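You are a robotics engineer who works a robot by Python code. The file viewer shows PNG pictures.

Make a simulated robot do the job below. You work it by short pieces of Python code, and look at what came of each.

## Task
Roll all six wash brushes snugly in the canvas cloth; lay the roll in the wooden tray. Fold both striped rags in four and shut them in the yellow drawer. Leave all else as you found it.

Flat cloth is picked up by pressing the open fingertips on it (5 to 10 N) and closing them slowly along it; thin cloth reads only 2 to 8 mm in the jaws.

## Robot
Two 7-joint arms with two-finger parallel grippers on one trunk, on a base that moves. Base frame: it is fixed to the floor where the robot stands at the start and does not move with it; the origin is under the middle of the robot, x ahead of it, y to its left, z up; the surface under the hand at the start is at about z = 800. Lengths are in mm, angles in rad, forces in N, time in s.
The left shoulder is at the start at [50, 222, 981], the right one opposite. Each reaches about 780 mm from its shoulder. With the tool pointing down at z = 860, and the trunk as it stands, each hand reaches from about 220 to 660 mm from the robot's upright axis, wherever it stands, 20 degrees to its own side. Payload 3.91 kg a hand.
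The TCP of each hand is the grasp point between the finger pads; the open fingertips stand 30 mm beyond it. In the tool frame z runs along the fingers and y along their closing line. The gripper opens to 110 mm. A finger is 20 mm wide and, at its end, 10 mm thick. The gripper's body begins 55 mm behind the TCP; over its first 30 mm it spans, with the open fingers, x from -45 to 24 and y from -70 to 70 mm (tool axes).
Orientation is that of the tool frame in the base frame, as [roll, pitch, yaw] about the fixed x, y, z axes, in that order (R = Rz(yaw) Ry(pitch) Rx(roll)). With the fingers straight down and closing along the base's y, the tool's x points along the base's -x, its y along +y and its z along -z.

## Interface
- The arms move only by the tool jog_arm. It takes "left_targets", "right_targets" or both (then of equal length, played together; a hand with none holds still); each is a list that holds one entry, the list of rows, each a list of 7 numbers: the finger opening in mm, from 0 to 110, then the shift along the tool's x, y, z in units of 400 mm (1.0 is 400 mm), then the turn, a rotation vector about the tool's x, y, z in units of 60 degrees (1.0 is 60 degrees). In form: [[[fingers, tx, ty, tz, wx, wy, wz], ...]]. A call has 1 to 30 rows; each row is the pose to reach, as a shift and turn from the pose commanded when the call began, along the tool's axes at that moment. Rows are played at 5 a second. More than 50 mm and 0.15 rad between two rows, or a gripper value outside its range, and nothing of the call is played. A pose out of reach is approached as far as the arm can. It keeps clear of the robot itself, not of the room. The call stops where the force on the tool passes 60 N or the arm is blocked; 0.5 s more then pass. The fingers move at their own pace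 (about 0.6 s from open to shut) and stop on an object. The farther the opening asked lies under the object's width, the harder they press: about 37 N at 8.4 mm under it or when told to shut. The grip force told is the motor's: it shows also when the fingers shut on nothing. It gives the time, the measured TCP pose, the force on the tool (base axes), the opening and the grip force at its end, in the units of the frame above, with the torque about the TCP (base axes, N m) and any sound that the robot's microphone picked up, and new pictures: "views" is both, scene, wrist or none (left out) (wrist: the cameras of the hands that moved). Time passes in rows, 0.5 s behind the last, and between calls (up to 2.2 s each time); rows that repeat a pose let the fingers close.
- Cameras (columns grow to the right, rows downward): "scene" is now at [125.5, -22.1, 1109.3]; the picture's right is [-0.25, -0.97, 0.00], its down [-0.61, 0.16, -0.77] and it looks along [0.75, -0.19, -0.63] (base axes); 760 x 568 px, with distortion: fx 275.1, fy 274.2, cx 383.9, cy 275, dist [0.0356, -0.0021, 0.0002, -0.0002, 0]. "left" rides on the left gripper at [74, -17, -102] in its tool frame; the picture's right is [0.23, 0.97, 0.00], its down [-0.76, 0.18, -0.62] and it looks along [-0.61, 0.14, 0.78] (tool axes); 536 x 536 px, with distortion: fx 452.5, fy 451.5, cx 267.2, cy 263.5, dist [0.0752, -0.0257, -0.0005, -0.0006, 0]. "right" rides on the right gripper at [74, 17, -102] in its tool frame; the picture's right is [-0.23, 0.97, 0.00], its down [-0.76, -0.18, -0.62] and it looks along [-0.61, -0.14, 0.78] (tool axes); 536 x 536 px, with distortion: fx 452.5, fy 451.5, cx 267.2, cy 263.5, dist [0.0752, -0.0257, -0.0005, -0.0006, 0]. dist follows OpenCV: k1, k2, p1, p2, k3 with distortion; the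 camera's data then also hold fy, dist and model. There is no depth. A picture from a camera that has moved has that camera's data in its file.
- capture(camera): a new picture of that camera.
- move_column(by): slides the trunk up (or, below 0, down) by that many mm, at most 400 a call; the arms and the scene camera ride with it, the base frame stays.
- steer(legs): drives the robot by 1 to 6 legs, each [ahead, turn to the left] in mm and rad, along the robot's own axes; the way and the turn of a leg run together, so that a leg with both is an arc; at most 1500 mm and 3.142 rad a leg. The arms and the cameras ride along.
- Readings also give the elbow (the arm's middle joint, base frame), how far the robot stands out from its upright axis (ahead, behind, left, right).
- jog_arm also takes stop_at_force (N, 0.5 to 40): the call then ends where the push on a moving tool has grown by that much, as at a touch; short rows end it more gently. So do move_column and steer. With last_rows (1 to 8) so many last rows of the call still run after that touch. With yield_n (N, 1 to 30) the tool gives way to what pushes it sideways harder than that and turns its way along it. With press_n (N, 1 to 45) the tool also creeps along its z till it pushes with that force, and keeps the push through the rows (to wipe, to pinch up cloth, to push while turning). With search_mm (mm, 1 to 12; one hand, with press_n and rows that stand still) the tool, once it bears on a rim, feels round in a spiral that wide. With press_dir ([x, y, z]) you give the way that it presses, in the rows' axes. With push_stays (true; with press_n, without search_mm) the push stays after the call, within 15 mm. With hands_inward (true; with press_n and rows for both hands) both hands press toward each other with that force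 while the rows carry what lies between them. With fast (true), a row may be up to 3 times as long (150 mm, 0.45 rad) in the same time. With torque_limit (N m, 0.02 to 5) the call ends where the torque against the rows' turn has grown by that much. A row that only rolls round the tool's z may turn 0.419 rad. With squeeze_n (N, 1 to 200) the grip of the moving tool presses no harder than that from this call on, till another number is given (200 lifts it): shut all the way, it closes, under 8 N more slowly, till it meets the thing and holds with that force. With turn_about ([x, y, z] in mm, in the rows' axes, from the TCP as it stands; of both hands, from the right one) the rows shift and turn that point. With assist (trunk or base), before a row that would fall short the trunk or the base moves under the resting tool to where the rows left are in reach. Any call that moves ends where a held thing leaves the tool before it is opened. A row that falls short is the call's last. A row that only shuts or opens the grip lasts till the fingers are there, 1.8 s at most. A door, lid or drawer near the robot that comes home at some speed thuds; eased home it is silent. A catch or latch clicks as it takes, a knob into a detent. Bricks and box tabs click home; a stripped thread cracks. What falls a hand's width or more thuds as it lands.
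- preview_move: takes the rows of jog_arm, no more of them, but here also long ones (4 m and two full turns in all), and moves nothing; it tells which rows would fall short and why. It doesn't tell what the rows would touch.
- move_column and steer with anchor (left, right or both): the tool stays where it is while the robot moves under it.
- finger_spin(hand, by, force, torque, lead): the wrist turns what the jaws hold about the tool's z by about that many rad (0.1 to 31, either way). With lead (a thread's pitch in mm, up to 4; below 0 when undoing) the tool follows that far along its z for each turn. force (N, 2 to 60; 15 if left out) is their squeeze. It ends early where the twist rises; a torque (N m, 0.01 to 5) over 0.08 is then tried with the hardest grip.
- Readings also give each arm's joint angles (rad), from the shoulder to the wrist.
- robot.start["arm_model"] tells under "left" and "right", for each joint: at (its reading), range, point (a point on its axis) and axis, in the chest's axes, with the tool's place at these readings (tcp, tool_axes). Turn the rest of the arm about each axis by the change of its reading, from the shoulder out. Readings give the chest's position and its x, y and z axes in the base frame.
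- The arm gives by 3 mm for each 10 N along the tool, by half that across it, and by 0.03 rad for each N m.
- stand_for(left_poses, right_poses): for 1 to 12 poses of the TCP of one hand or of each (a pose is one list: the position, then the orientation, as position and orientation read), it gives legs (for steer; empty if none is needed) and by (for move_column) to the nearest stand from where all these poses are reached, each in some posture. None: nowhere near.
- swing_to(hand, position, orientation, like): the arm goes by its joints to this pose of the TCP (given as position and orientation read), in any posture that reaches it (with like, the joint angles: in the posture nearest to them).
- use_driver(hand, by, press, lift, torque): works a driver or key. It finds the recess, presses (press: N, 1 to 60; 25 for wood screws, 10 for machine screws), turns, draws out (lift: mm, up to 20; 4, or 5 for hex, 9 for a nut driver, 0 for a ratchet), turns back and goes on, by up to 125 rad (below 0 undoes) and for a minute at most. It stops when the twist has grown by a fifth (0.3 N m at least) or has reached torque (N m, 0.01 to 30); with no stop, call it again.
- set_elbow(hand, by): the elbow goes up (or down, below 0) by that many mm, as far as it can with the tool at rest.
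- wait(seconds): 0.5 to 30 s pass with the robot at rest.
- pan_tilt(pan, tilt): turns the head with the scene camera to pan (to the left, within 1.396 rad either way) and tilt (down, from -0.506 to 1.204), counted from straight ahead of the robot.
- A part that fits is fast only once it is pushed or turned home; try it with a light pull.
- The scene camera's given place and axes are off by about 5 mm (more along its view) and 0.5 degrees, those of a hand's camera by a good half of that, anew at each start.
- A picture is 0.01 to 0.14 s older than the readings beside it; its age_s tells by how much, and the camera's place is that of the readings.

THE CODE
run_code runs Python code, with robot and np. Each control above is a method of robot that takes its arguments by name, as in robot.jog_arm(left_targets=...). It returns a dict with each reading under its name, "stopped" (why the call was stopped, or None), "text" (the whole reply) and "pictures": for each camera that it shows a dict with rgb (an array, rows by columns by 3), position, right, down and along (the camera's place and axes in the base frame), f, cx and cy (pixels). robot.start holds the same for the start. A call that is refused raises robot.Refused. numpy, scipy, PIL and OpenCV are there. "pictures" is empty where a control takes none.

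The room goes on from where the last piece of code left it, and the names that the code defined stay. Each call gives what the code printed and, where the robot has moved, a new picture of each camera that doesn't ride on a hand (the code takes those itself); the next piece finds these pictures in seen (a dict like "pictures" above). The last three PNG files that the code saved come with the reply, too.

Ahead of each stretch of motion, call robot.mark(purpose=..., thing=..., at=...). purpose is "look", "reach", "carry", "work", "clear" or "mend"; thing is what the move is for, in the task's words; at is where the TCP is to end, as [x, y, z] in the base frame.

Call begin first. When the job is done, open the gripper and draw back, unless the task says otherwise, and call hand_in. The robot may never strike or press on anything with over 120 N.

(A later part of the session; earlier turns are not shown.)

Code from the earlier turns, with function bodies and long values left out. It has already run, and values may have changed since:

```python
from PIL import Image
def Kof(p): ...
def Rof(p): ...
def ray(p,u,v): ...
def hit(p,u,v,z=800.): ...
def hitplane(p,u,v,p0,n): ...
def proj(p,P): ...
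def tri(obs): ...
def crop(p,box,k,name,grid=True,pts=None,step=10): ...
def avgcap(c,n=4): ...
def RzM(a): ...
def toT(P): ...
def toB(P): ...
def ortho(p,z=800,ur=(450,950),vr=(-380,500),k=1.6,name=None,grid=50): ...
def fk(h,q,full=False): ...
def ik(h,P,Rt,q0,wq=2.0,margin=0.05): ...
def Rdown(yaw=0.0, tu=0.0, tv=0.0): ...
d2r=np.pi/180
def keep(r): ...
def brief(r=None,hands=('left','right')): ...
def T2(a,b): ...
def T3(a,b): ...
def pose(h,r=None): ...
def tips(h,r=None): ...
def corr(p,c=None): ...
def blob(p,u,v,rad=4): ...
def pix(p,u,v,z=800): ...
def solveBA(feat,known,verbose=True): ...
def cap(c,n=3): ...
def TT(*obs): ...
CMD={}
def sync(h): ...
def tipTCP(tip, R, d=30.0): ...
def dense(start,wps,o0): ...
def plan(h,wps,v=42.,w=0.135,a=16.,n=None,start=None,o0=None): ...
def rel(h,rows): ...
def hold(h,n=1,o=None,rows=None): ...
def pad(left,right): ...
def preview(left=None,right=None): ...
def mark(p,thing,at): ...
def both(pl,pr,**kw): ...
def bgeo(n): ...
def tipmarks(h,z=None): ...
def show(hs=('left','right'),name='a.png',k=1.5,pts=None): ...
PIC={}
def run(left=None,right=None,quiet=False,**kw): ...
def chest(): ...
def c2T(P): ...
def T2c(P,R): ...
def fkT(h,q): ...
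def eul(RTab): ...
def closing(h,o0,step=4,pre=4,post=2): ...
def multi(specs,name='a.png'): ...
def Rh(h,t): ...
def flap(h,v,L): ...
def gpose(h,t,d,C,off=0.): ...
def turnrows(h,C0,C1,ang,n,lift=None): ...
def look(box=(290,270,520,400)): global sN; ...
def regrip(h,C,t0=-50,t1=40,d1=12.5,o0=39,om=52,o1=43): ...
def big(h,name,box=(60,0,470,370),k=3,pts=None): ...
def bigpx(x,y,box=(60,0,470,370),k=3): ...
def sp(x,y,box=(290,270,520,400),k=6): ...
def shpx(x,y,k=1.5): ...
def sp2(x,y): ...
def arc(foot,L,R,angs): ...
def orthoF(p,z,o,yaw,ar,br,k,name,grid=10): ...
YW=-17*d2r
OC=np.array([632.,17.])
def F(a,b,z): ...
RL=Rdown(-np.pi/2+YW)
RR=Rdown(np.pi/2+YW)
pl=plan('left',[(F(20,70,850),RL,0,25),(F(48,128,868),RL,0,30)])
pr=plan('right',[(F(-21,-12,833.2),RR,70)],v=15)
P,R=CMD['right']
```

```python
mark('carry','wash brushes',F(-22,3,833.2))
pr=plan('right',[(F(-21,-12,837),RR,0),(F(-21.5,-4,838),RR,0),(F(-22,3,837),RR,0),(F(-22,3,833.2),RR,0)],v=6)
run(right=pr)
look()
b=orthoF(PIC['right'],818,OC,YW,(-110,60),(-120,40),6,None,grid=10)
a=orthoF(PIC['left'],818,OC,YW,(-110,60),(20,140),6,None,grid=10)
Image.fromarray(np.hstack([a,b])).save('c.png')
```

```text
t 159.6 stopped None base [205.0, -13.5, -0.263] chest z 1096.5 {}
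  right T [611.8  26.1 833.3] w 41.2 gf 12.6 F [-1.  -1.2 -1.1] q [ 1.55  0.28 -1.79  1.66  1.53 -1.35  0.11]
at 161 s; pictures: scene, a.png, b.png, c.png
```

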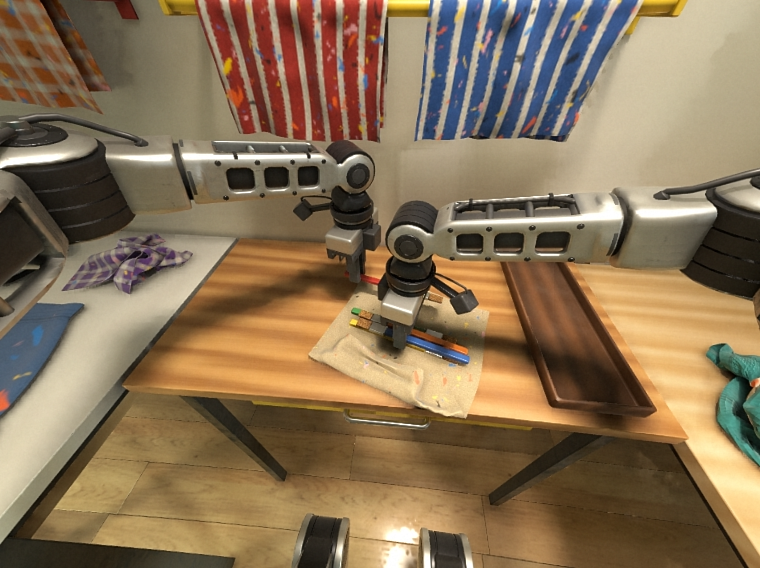

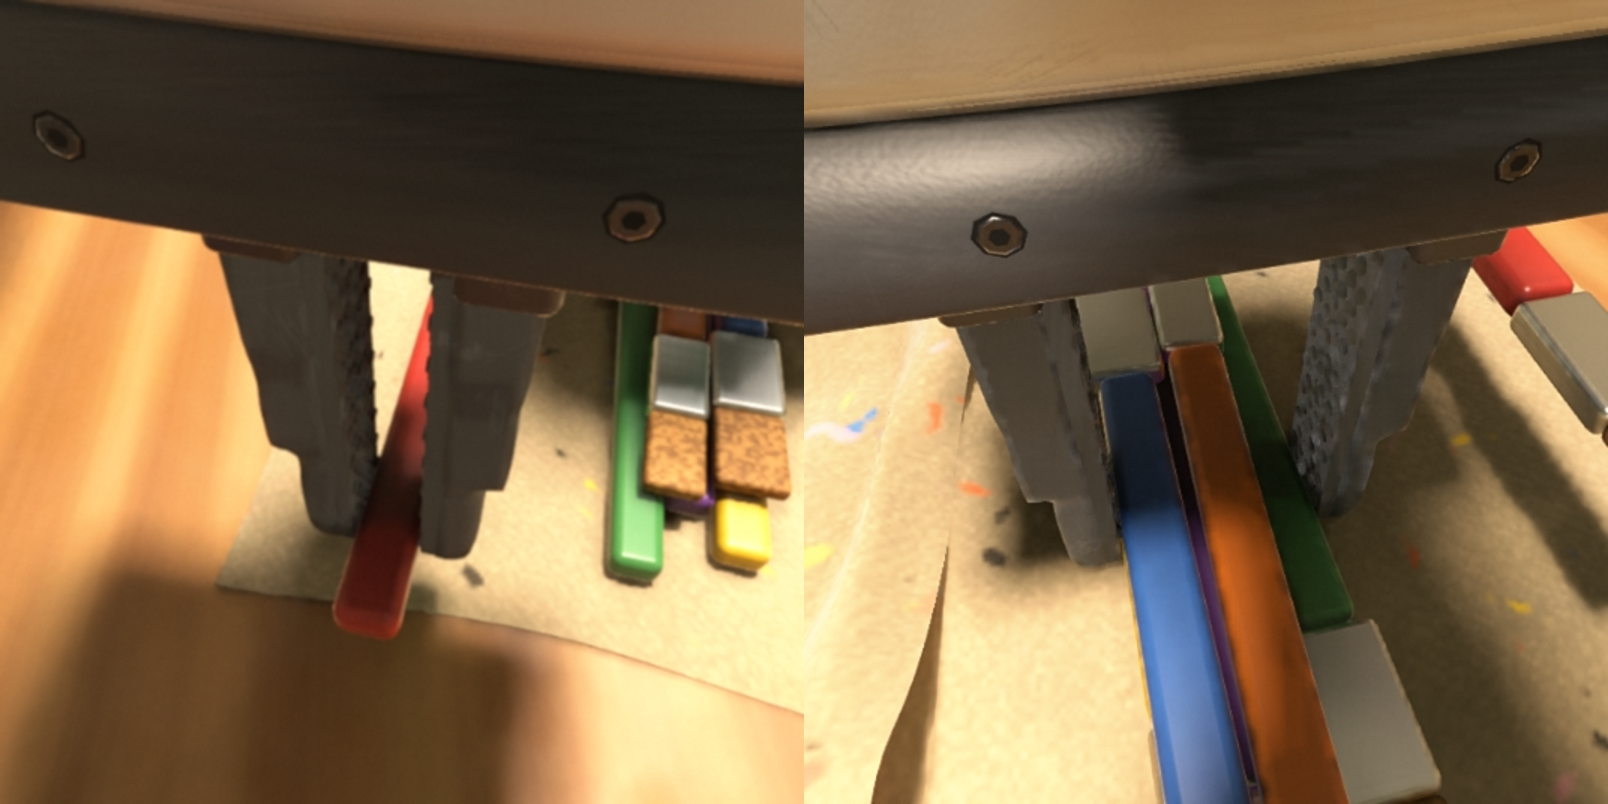

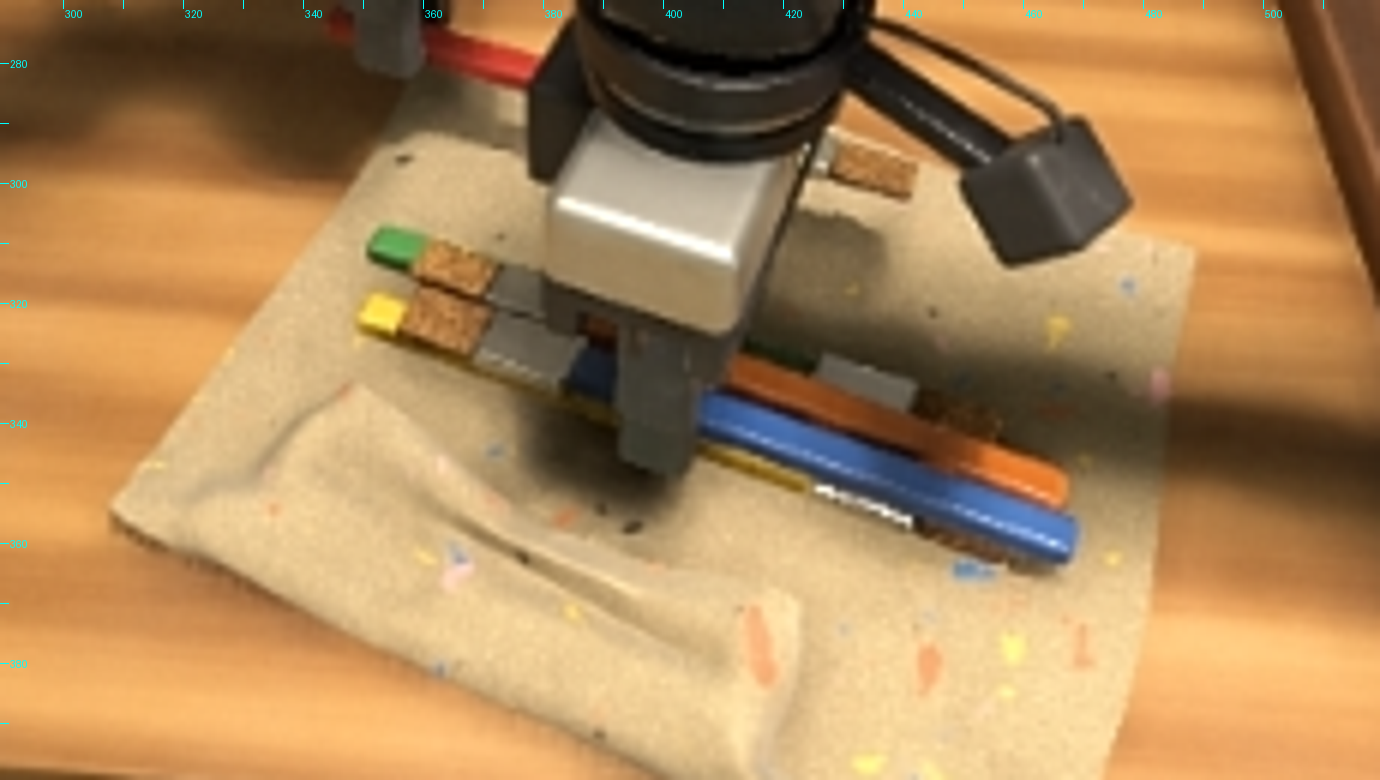

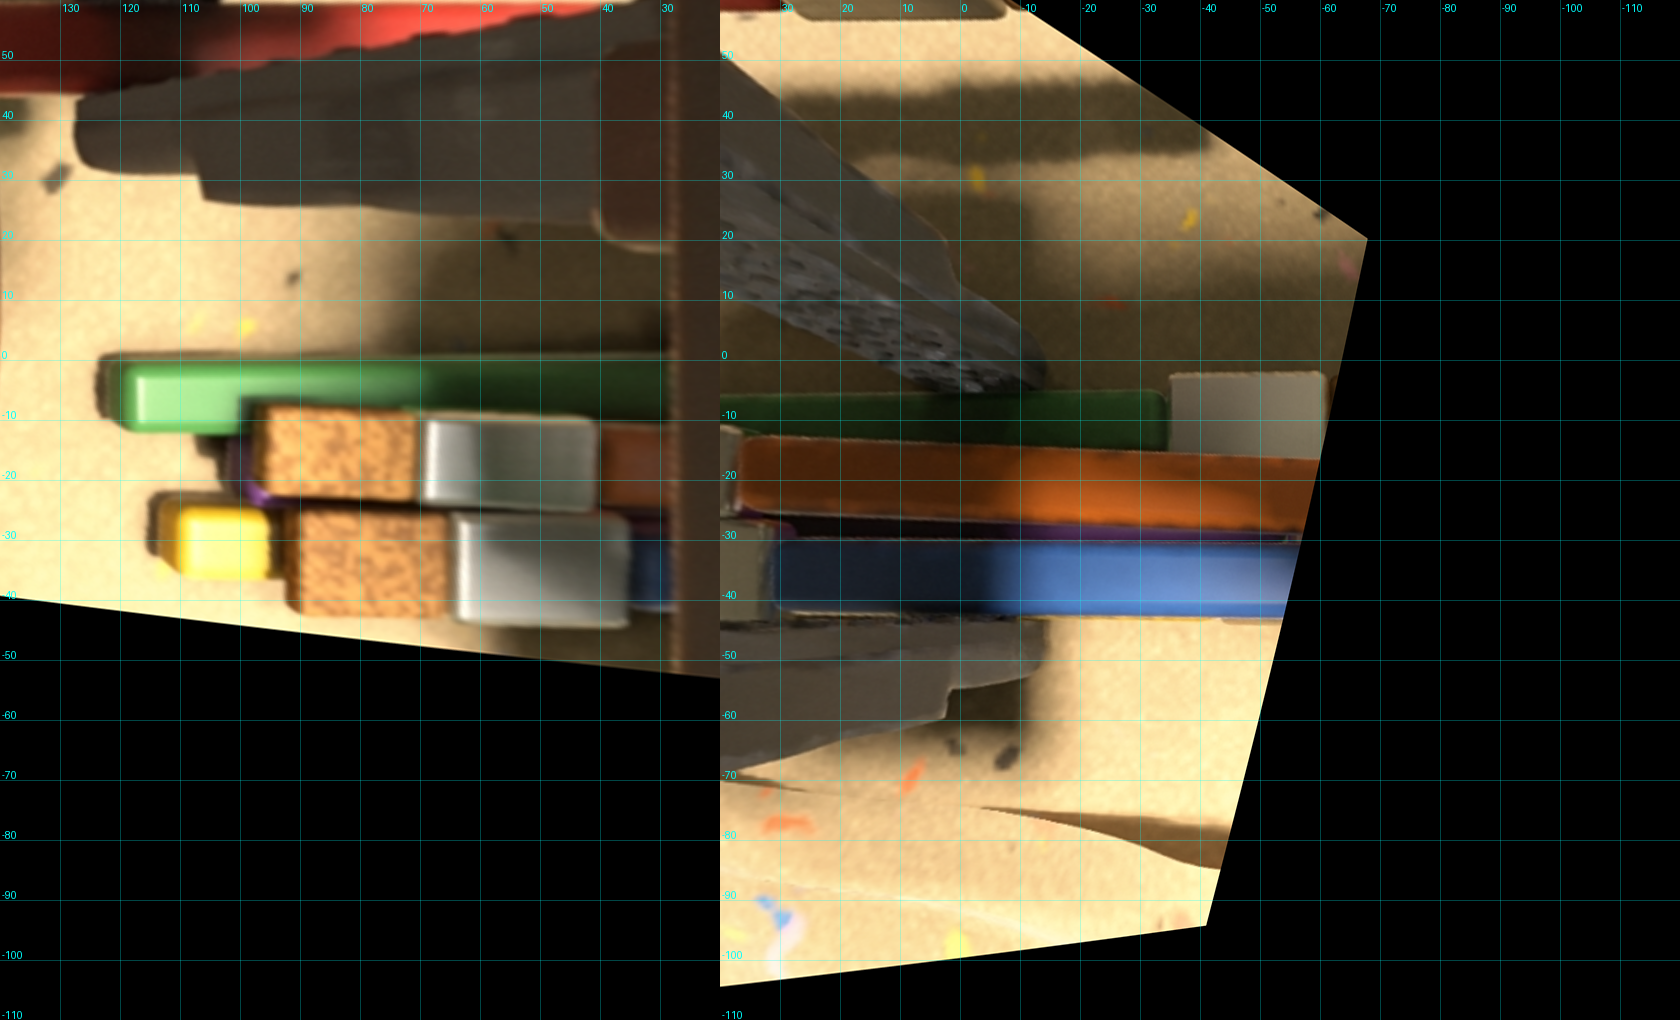

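```python
mark('clear','wash brushes',F(-22,3,833.2))
run(right=hold('right',1,54),quiet=True)
RLred=Rdown(-np.pi/2+YW-2.5*d2r)
pr=plan('right',[(F(-22,0,858),RR,54,25),(F(-10,-50,890),RR,54),(F(40,-92,888),RR,32),(F(71,-89,866),RR,32)])
pl=hold('left',3)+plan('left',[(F(12,88,862),RLred,0,25),(F(-1.5,75,855),RLred,0,12)])
preview(left=pl,right=pr)
mark('carry','red wash brush',F(-2.5,75,849.5))
run(left=pl,right=pr)
look()
b=orthoF(PIC['right'],801.5,OC,YW,(-30,130),(-150,-10),6,None,grid=10)
a=orthoF(PIC['left'],825,OC,YW,(-70,90),(0,140),6,None,grid=10)
Image.fromarray(np.hstack([a,b])).save('c.png')
```

```text
9 rows: every row is in reach
t 163.2 stopped None base [205.0, -13.5, -0.263] chest z 1096.2 {}
  left T [652.8  89.6 855.2] w 12.1 gf 13.0 F [2.1 0.7 0.4] q [ 1.6   0.35 -1.78  1.57  1.6  -1.38 -0.69]
  right T [674.2 -88.4 867. ] w 33.2 gf 0.1 F [-1.9 -0.4  0.6] q [ 1.61  0.55 -1.75  1.59  1.6  -1.41 -0.24]
at 163 s; pictures: scene, a.png, b.png, c.png
```

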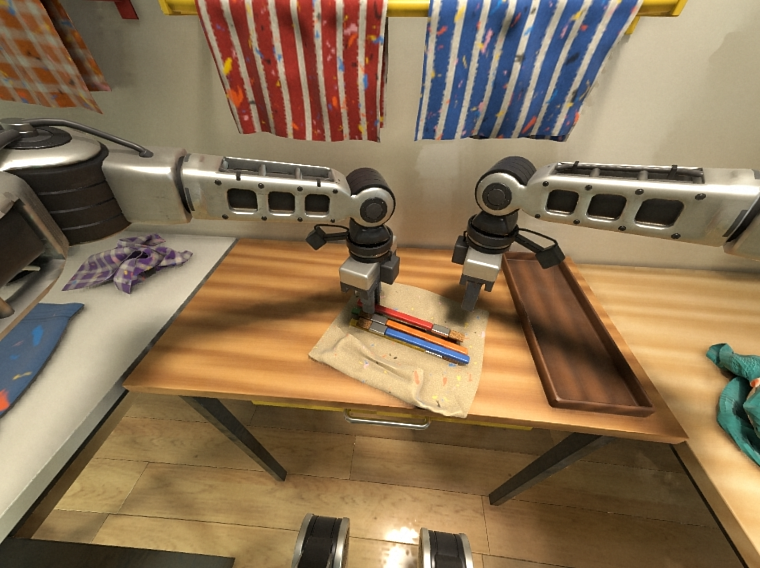

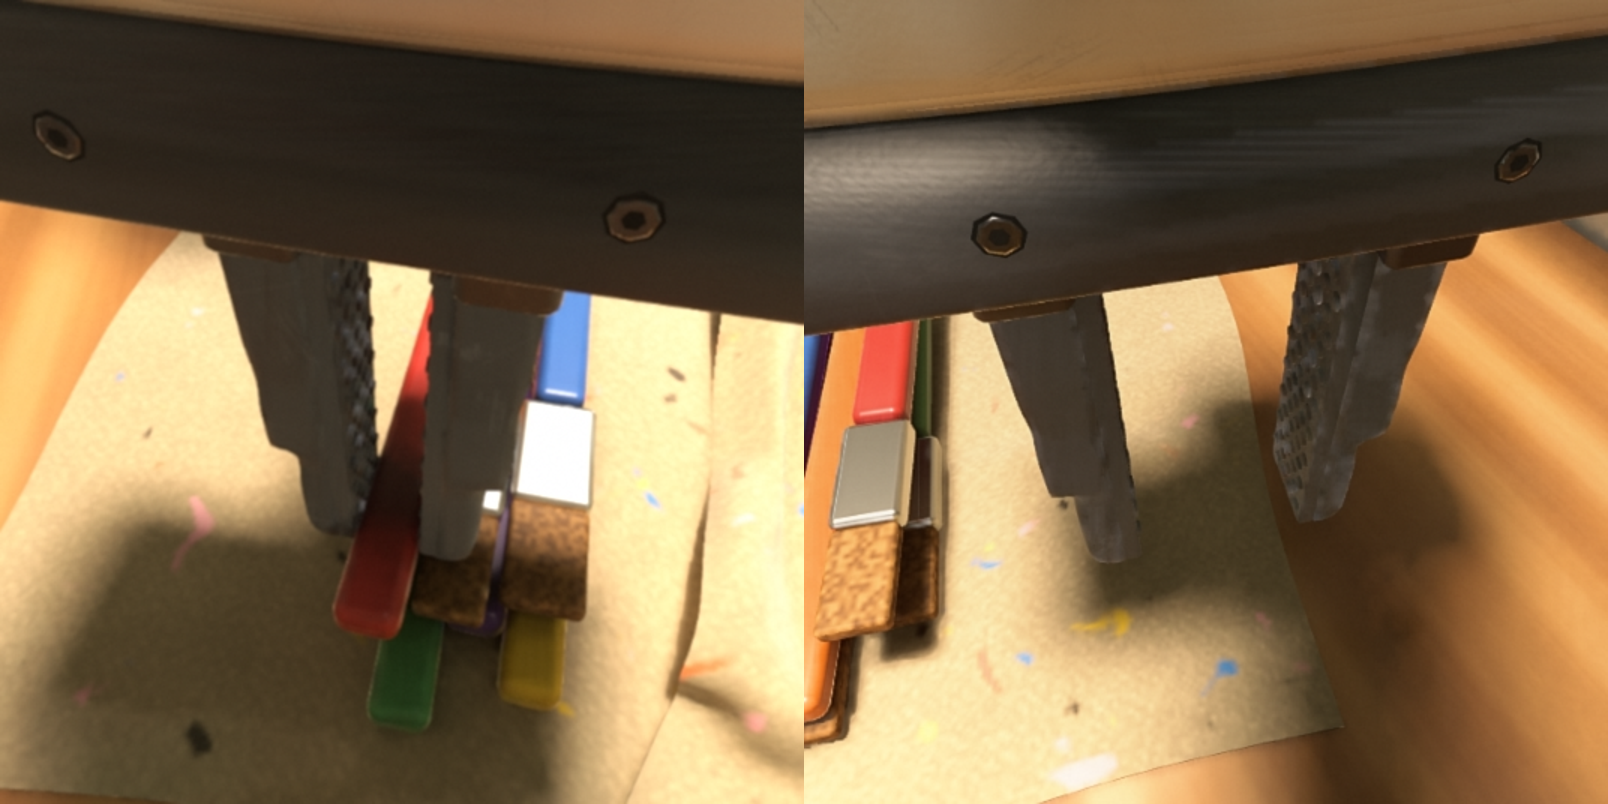

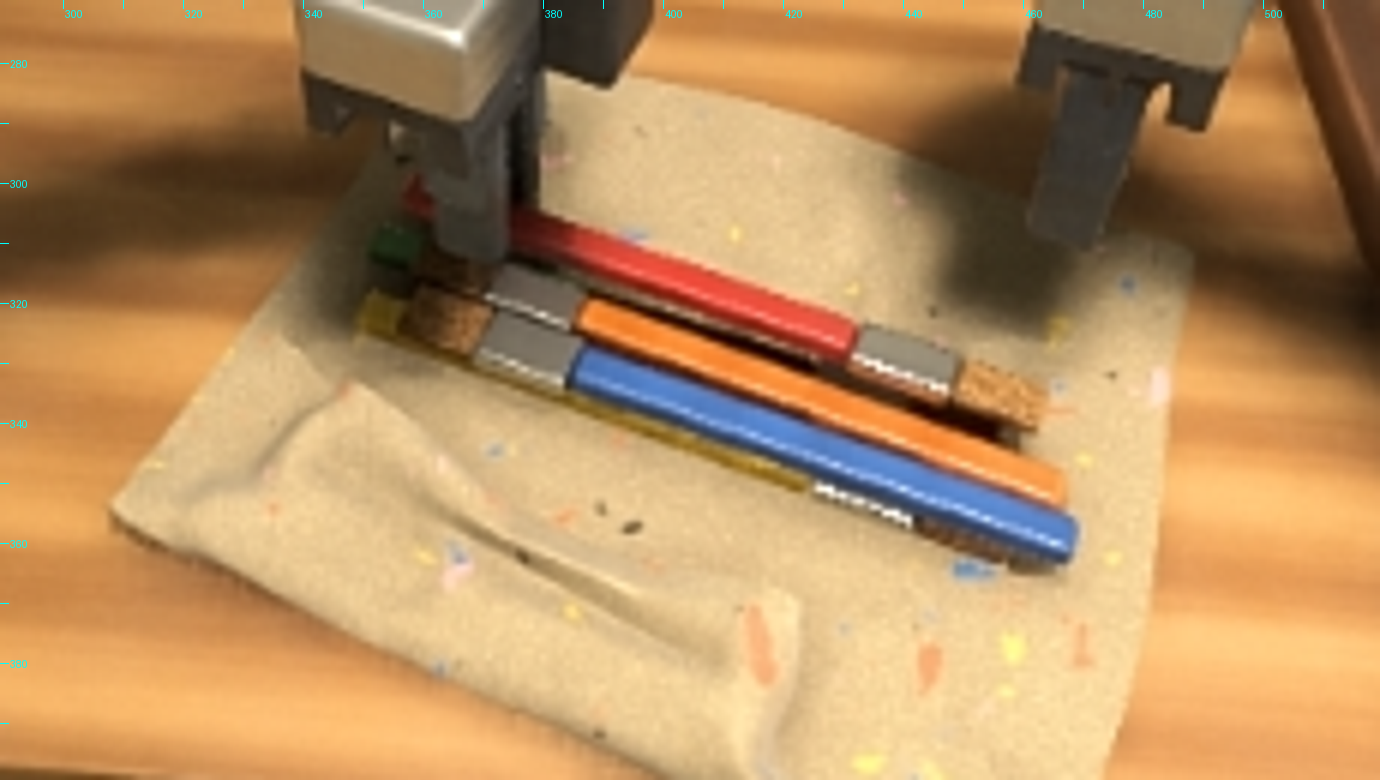

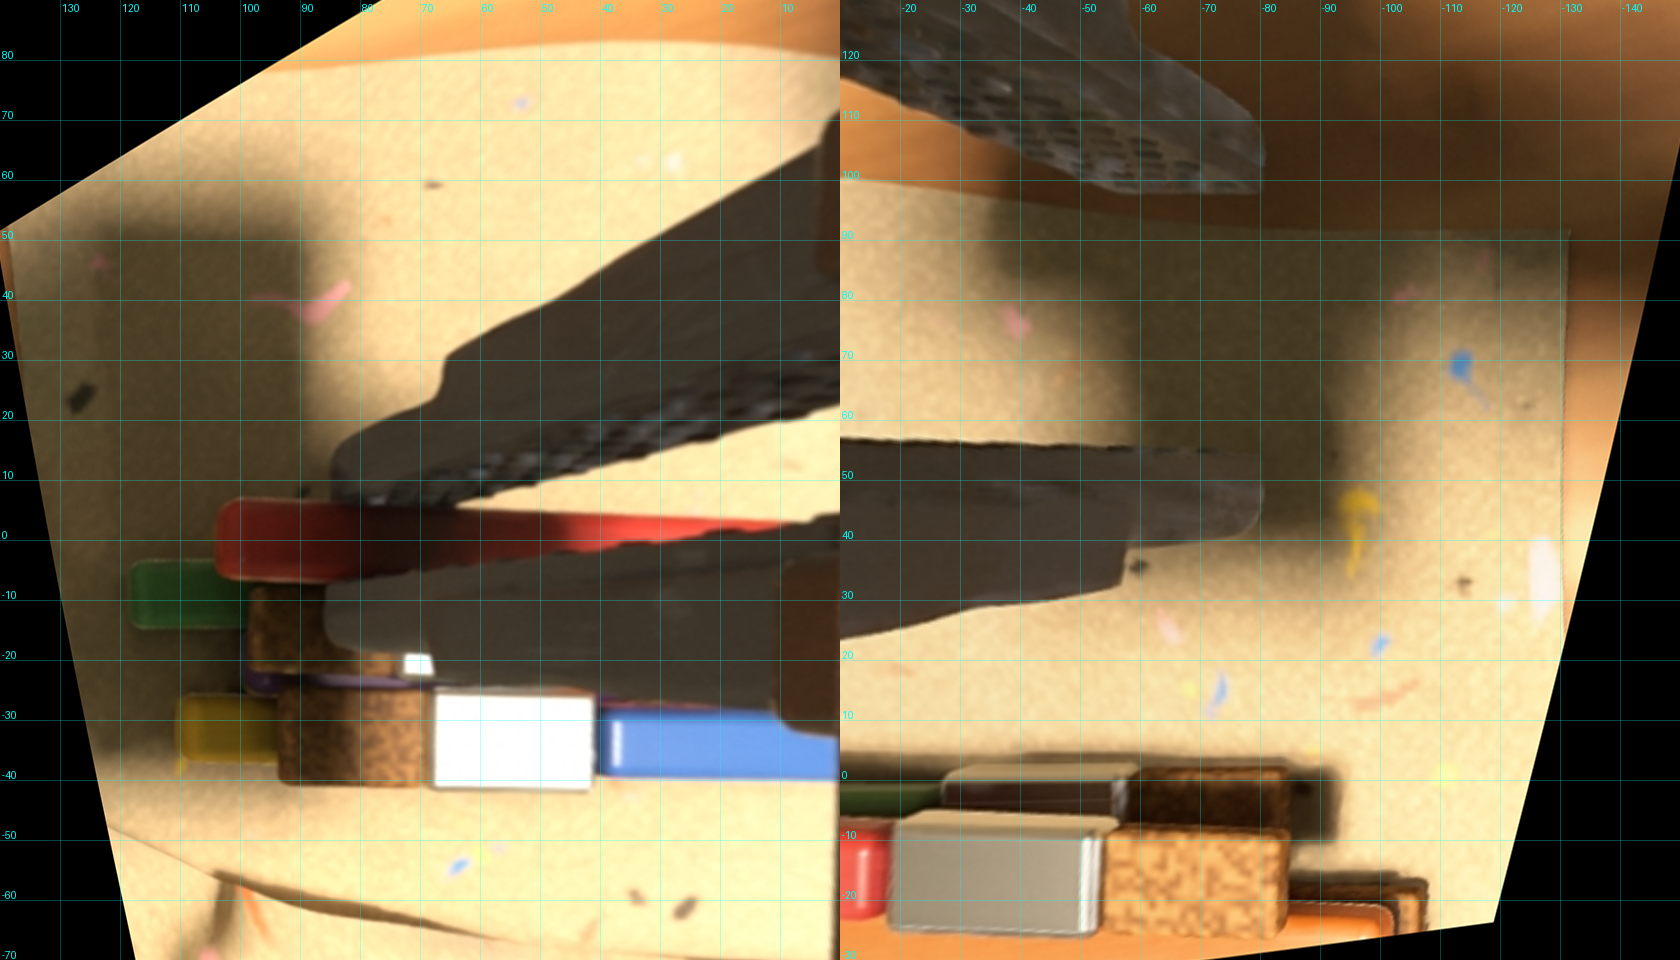

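```python
RLred=Rdown(-np.pi/2+YW-3.6*d2r)
run(left=plan('left',[(F(-2.4,76,849.6),RLred,0)],v=5))
mark('clear','red wash brush',F(-2.4,76,849.6))
run(left=hold('left',1,20))
look()
```

```text
t 164.0 stopped None base [205.0, -13.5, -0.263] chest z 1096.2 {}
  left T [652.8  90.  849.8] w 12.4 gf 12.8 F [ 1.1 -0.   2.7] q [ 1.59  0.36 -1.78  1.57  1.59 -1.37 -0.72]
t 164.5 stopped None base [205.0, -13.5, -0.263] chest z 1096.1 {}
  left T [652.6  90.5 849.7] w 20.1 gf 0.0 F [ 0.6 -0.2  1.3] q [ 1.59  0.36 -1.78  1.57  1.59 -1.37 -0.72]
at 165 s; pictures: scene, a.png, b.png
```

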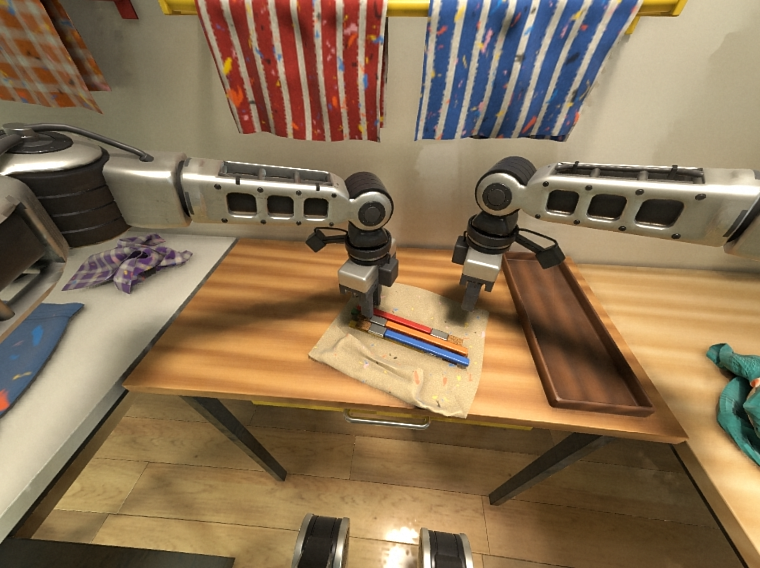

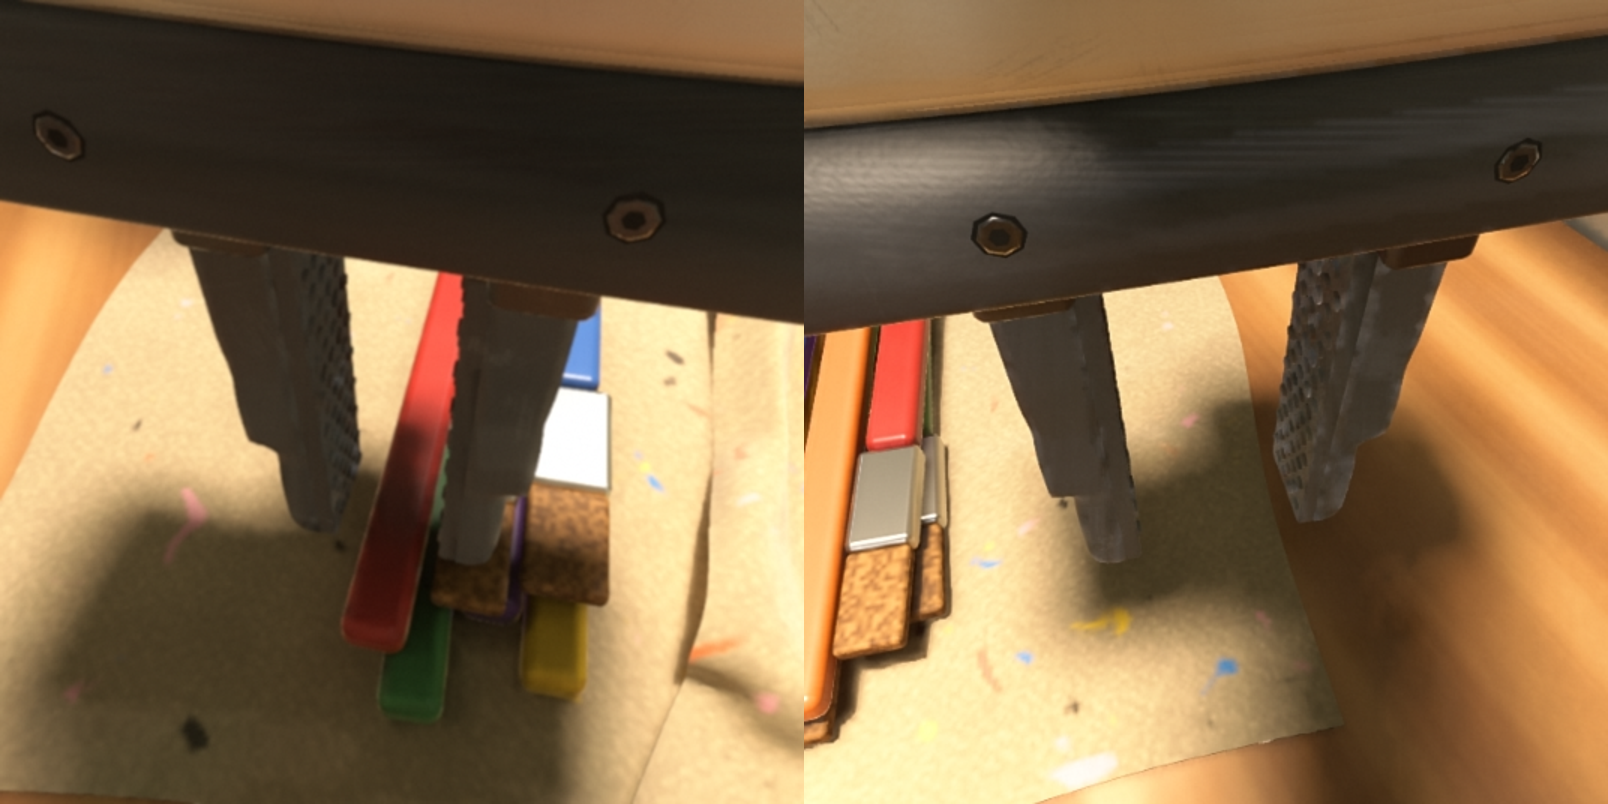

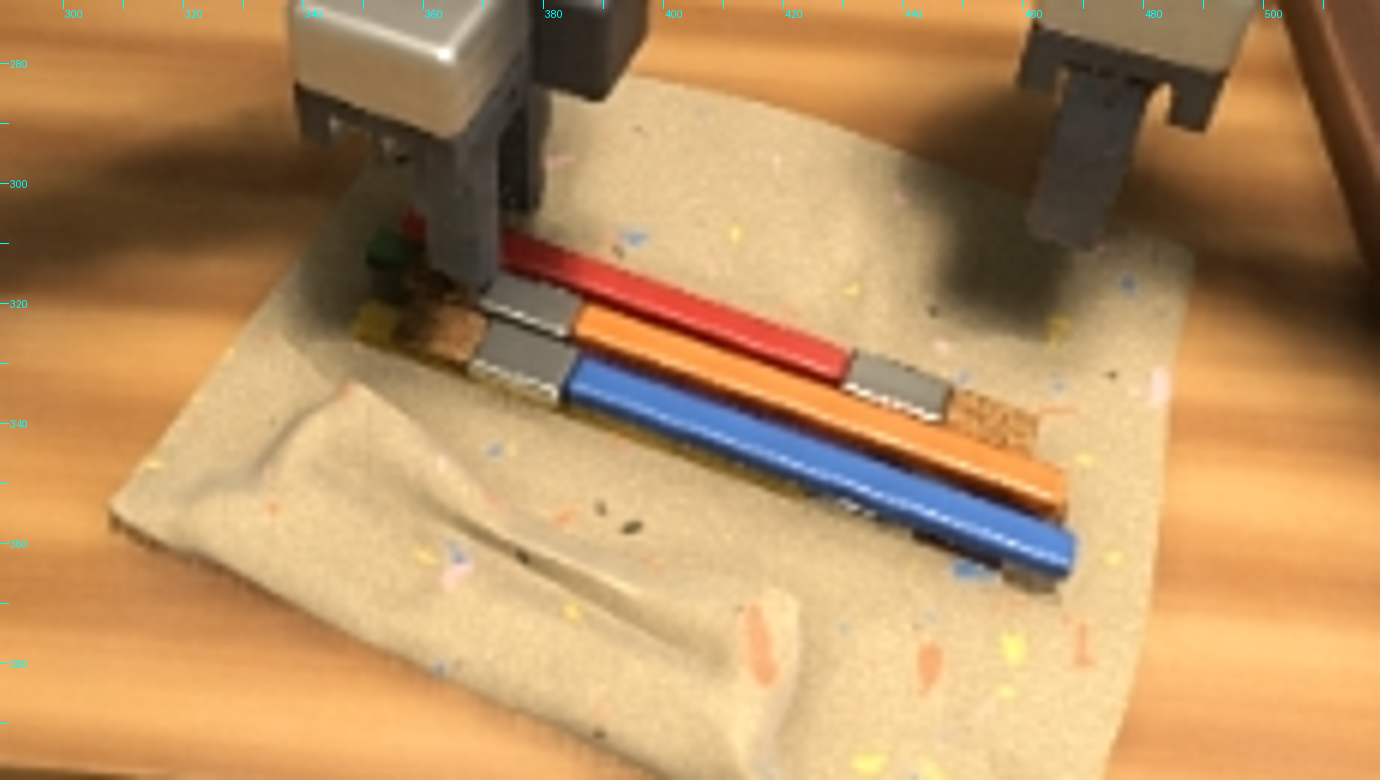

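```python
pl=plan('left',[(F(-2,77,862),RLred,20,20),(F(35,86,866),RL,32),(F(71,92,843),RL,32,20)])
pr=plan('right',[(F(71,-89,843),RR,32)],n=len(pl))
preview(left=pl,right=pr)
mark('reach','canvas cloth',F(71,92,833.5))
run(left=pl,right=pr)
look()
b=orthoF(PIC['right'],801.5,OC,YW,(-30,130),(-150,-10),6,None,grid=10)
a=orthoF(PIC['left'],801.5,OC,YW,(-30,130),(10,150),6,None,grid=10)
Image.fromarray(np.hstack([a,b])).save('c.png')
```

```text
6 rows: every row is in reach
t 166.3 stopped None base [205.0, -13.5, -0.263] chest z 1096.8 {}
  left T [727.   84.5 843.2] w 32.2 gf 0.1 F [-0.2 -0.1  0.4] q [ 1.54  0.21 -1.74  1.15  1.61 -1.4  -0.92]
  right T [674.2 -89.5 844. ] w 33.2 gf 0.1 F [-1.3 -1.   1.2] q [ 1.58  0.54 -1.79  1.58  1.57 -1.36 -0.24]
at 166 s; pictures: scene, a.png, b.png, c.png
```

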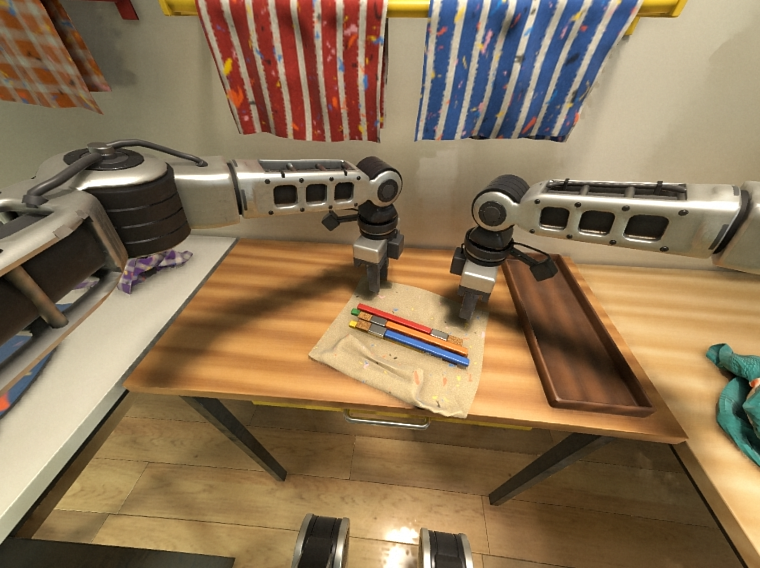

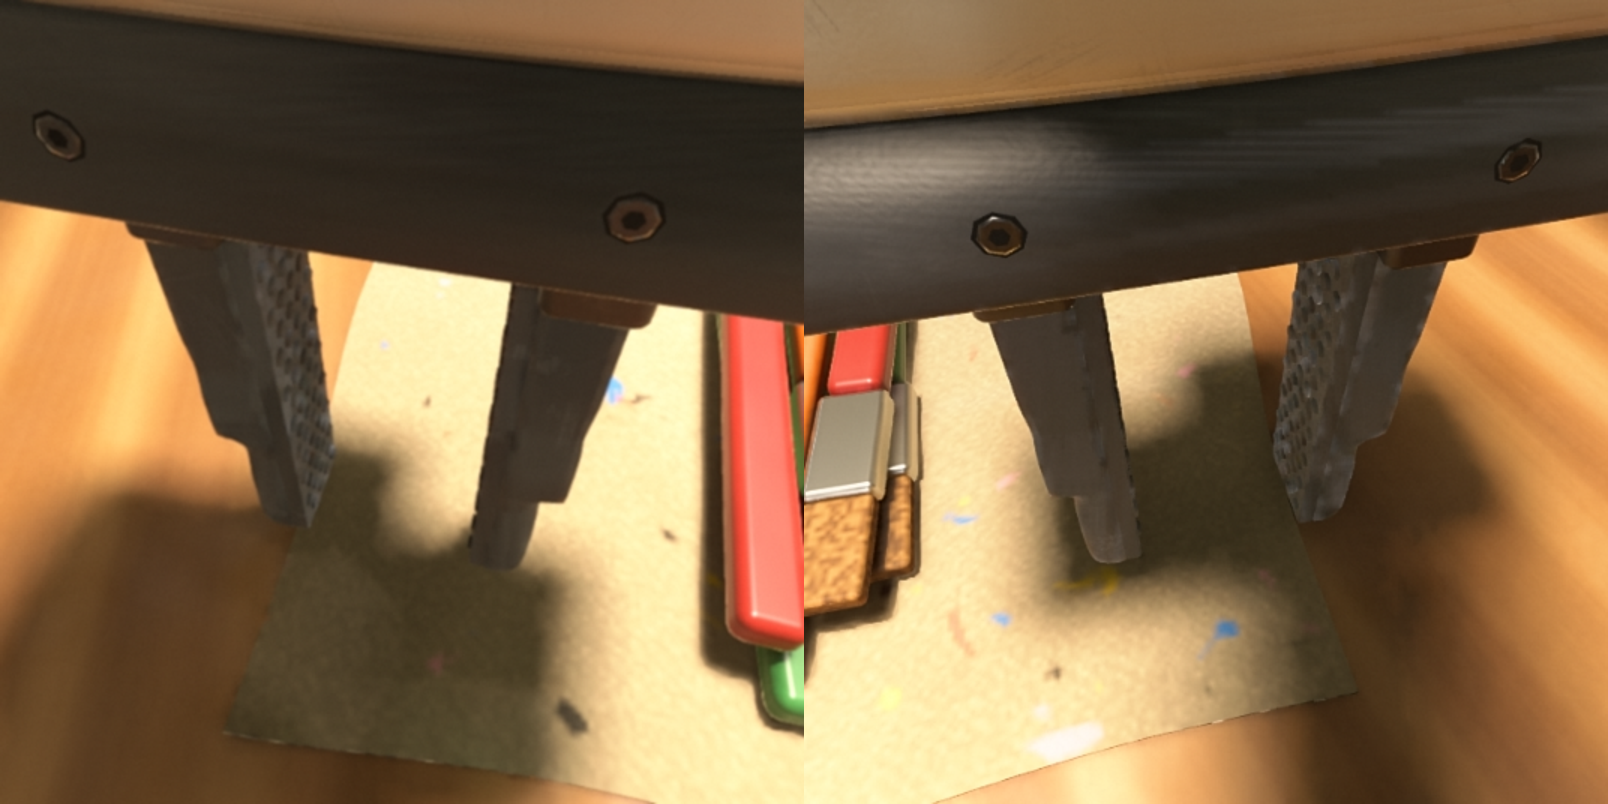

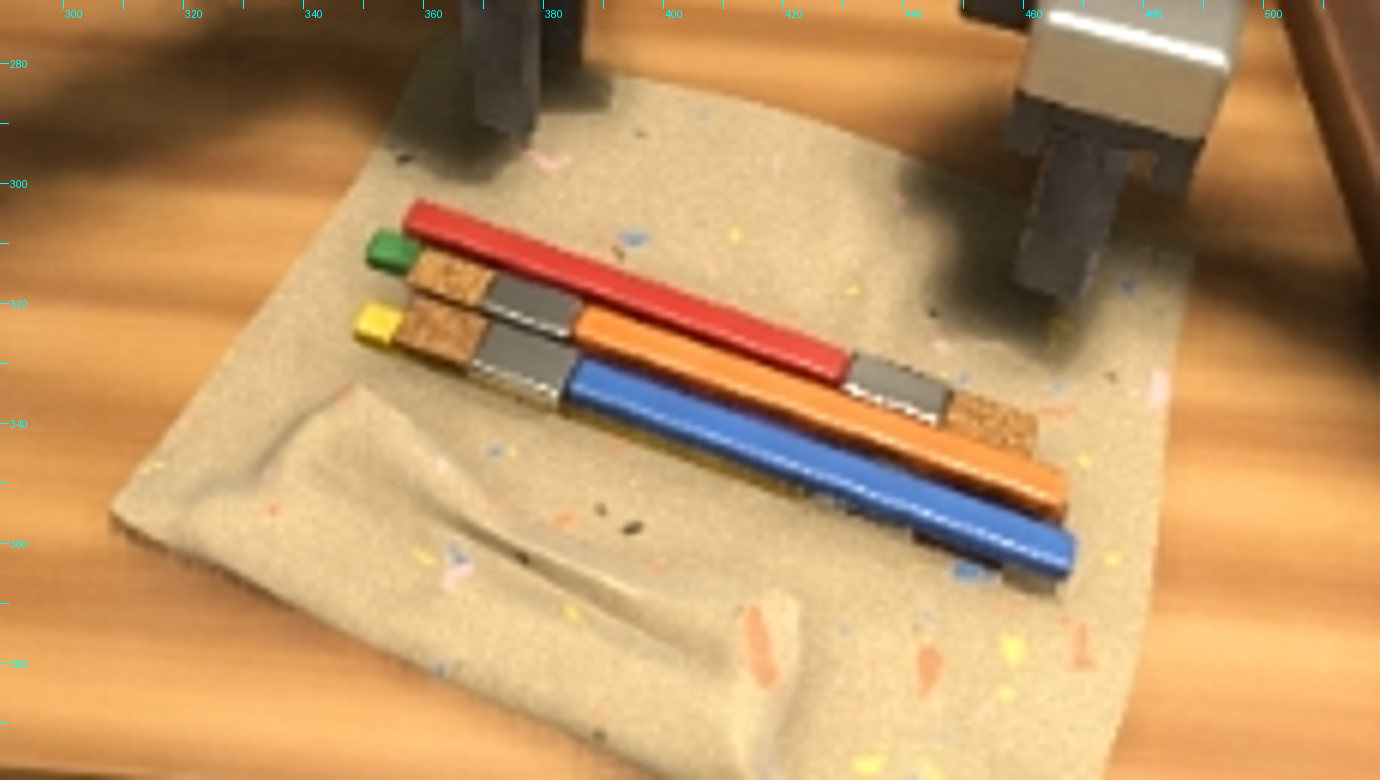

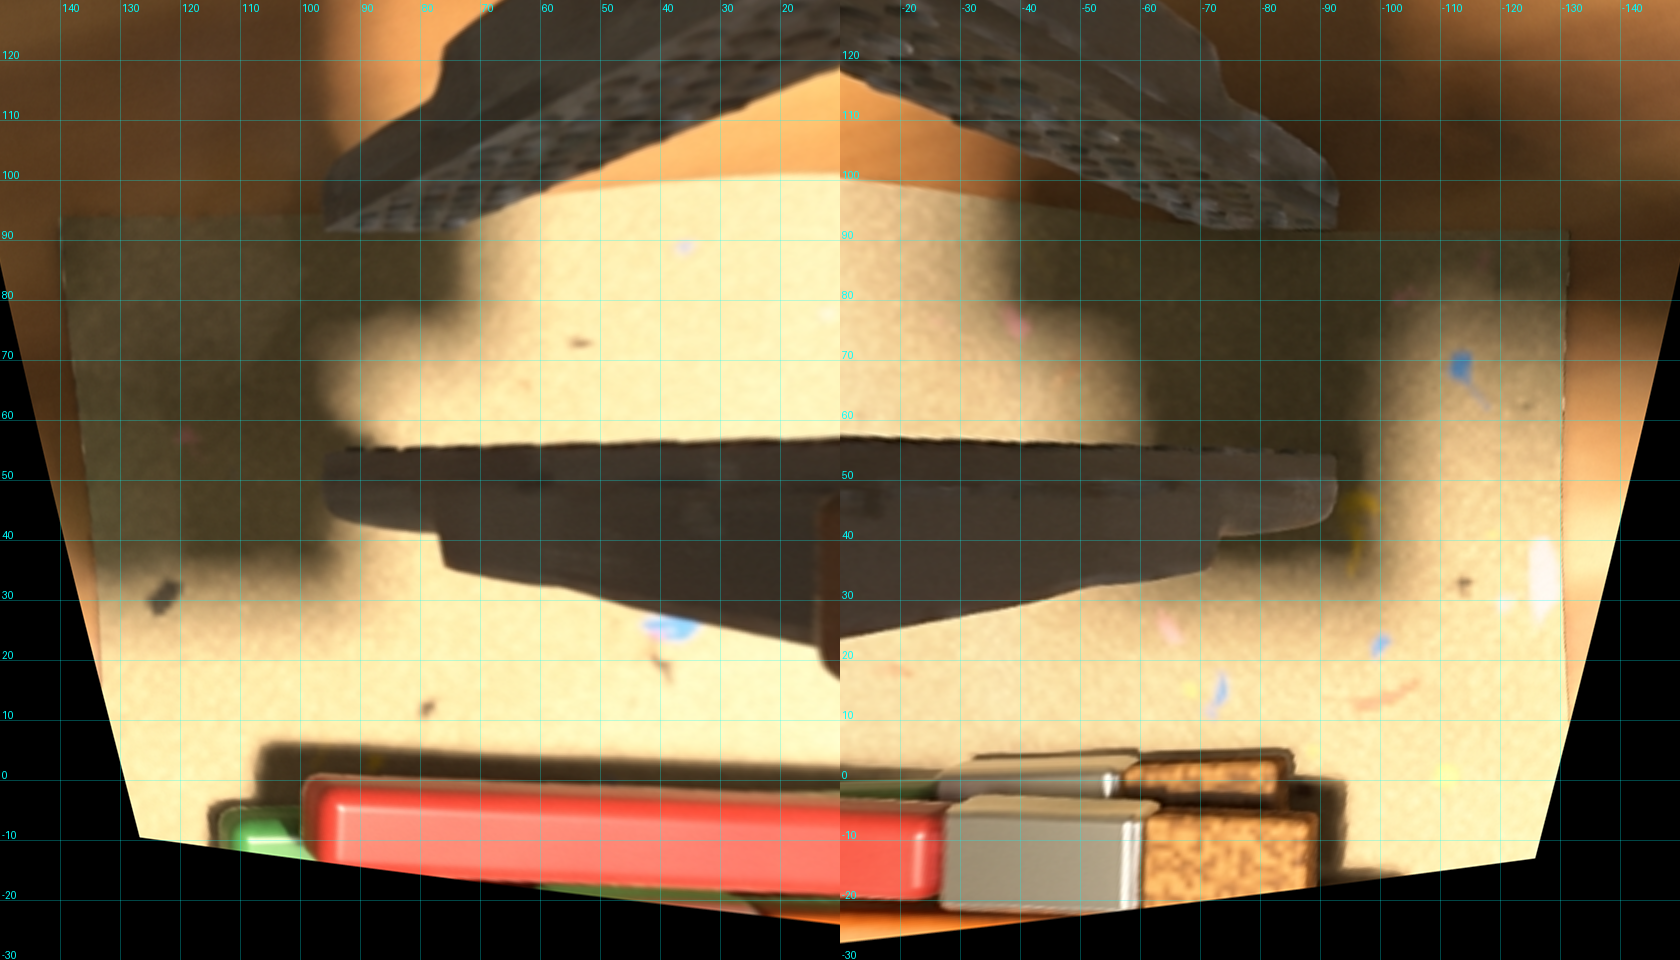

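```python
pl,pr=both([(F(72.7,92,833.3),RL,32)],[(F(69.5,-89,833.3),RR,33)],v=8)
run(left=pl,right=pr,quiet=True)
mark('work','canvas cloth',F(72.7,92,831))
run(left=closing('left',32),right=closing('right',33),press_n=7,squeeze_n=20)
look()
```

```text
resync left 1.9 0.002
  resync right 2.6 0.004
t 171.6 stopped None base [205.0, -13.5, -0.263] chest z 1096.9 {}
  left T [728.6  83.5 831.4] w 5.9 gf 21.5 F [ 0.8 -1.2  7.8] q [ 1.51  0.19 -1.74  1.12  1.6  -1.38 -0.93]
  right T [672.9 -88.  830.8] w 2.2 gf 19.2 F [-1.   1.1  6.9] q [ 1.55  0.54 -1.79  1.57  1.55 -1.34 -0.24]
at 172 s; pictures: scene, a.png, b.png
```

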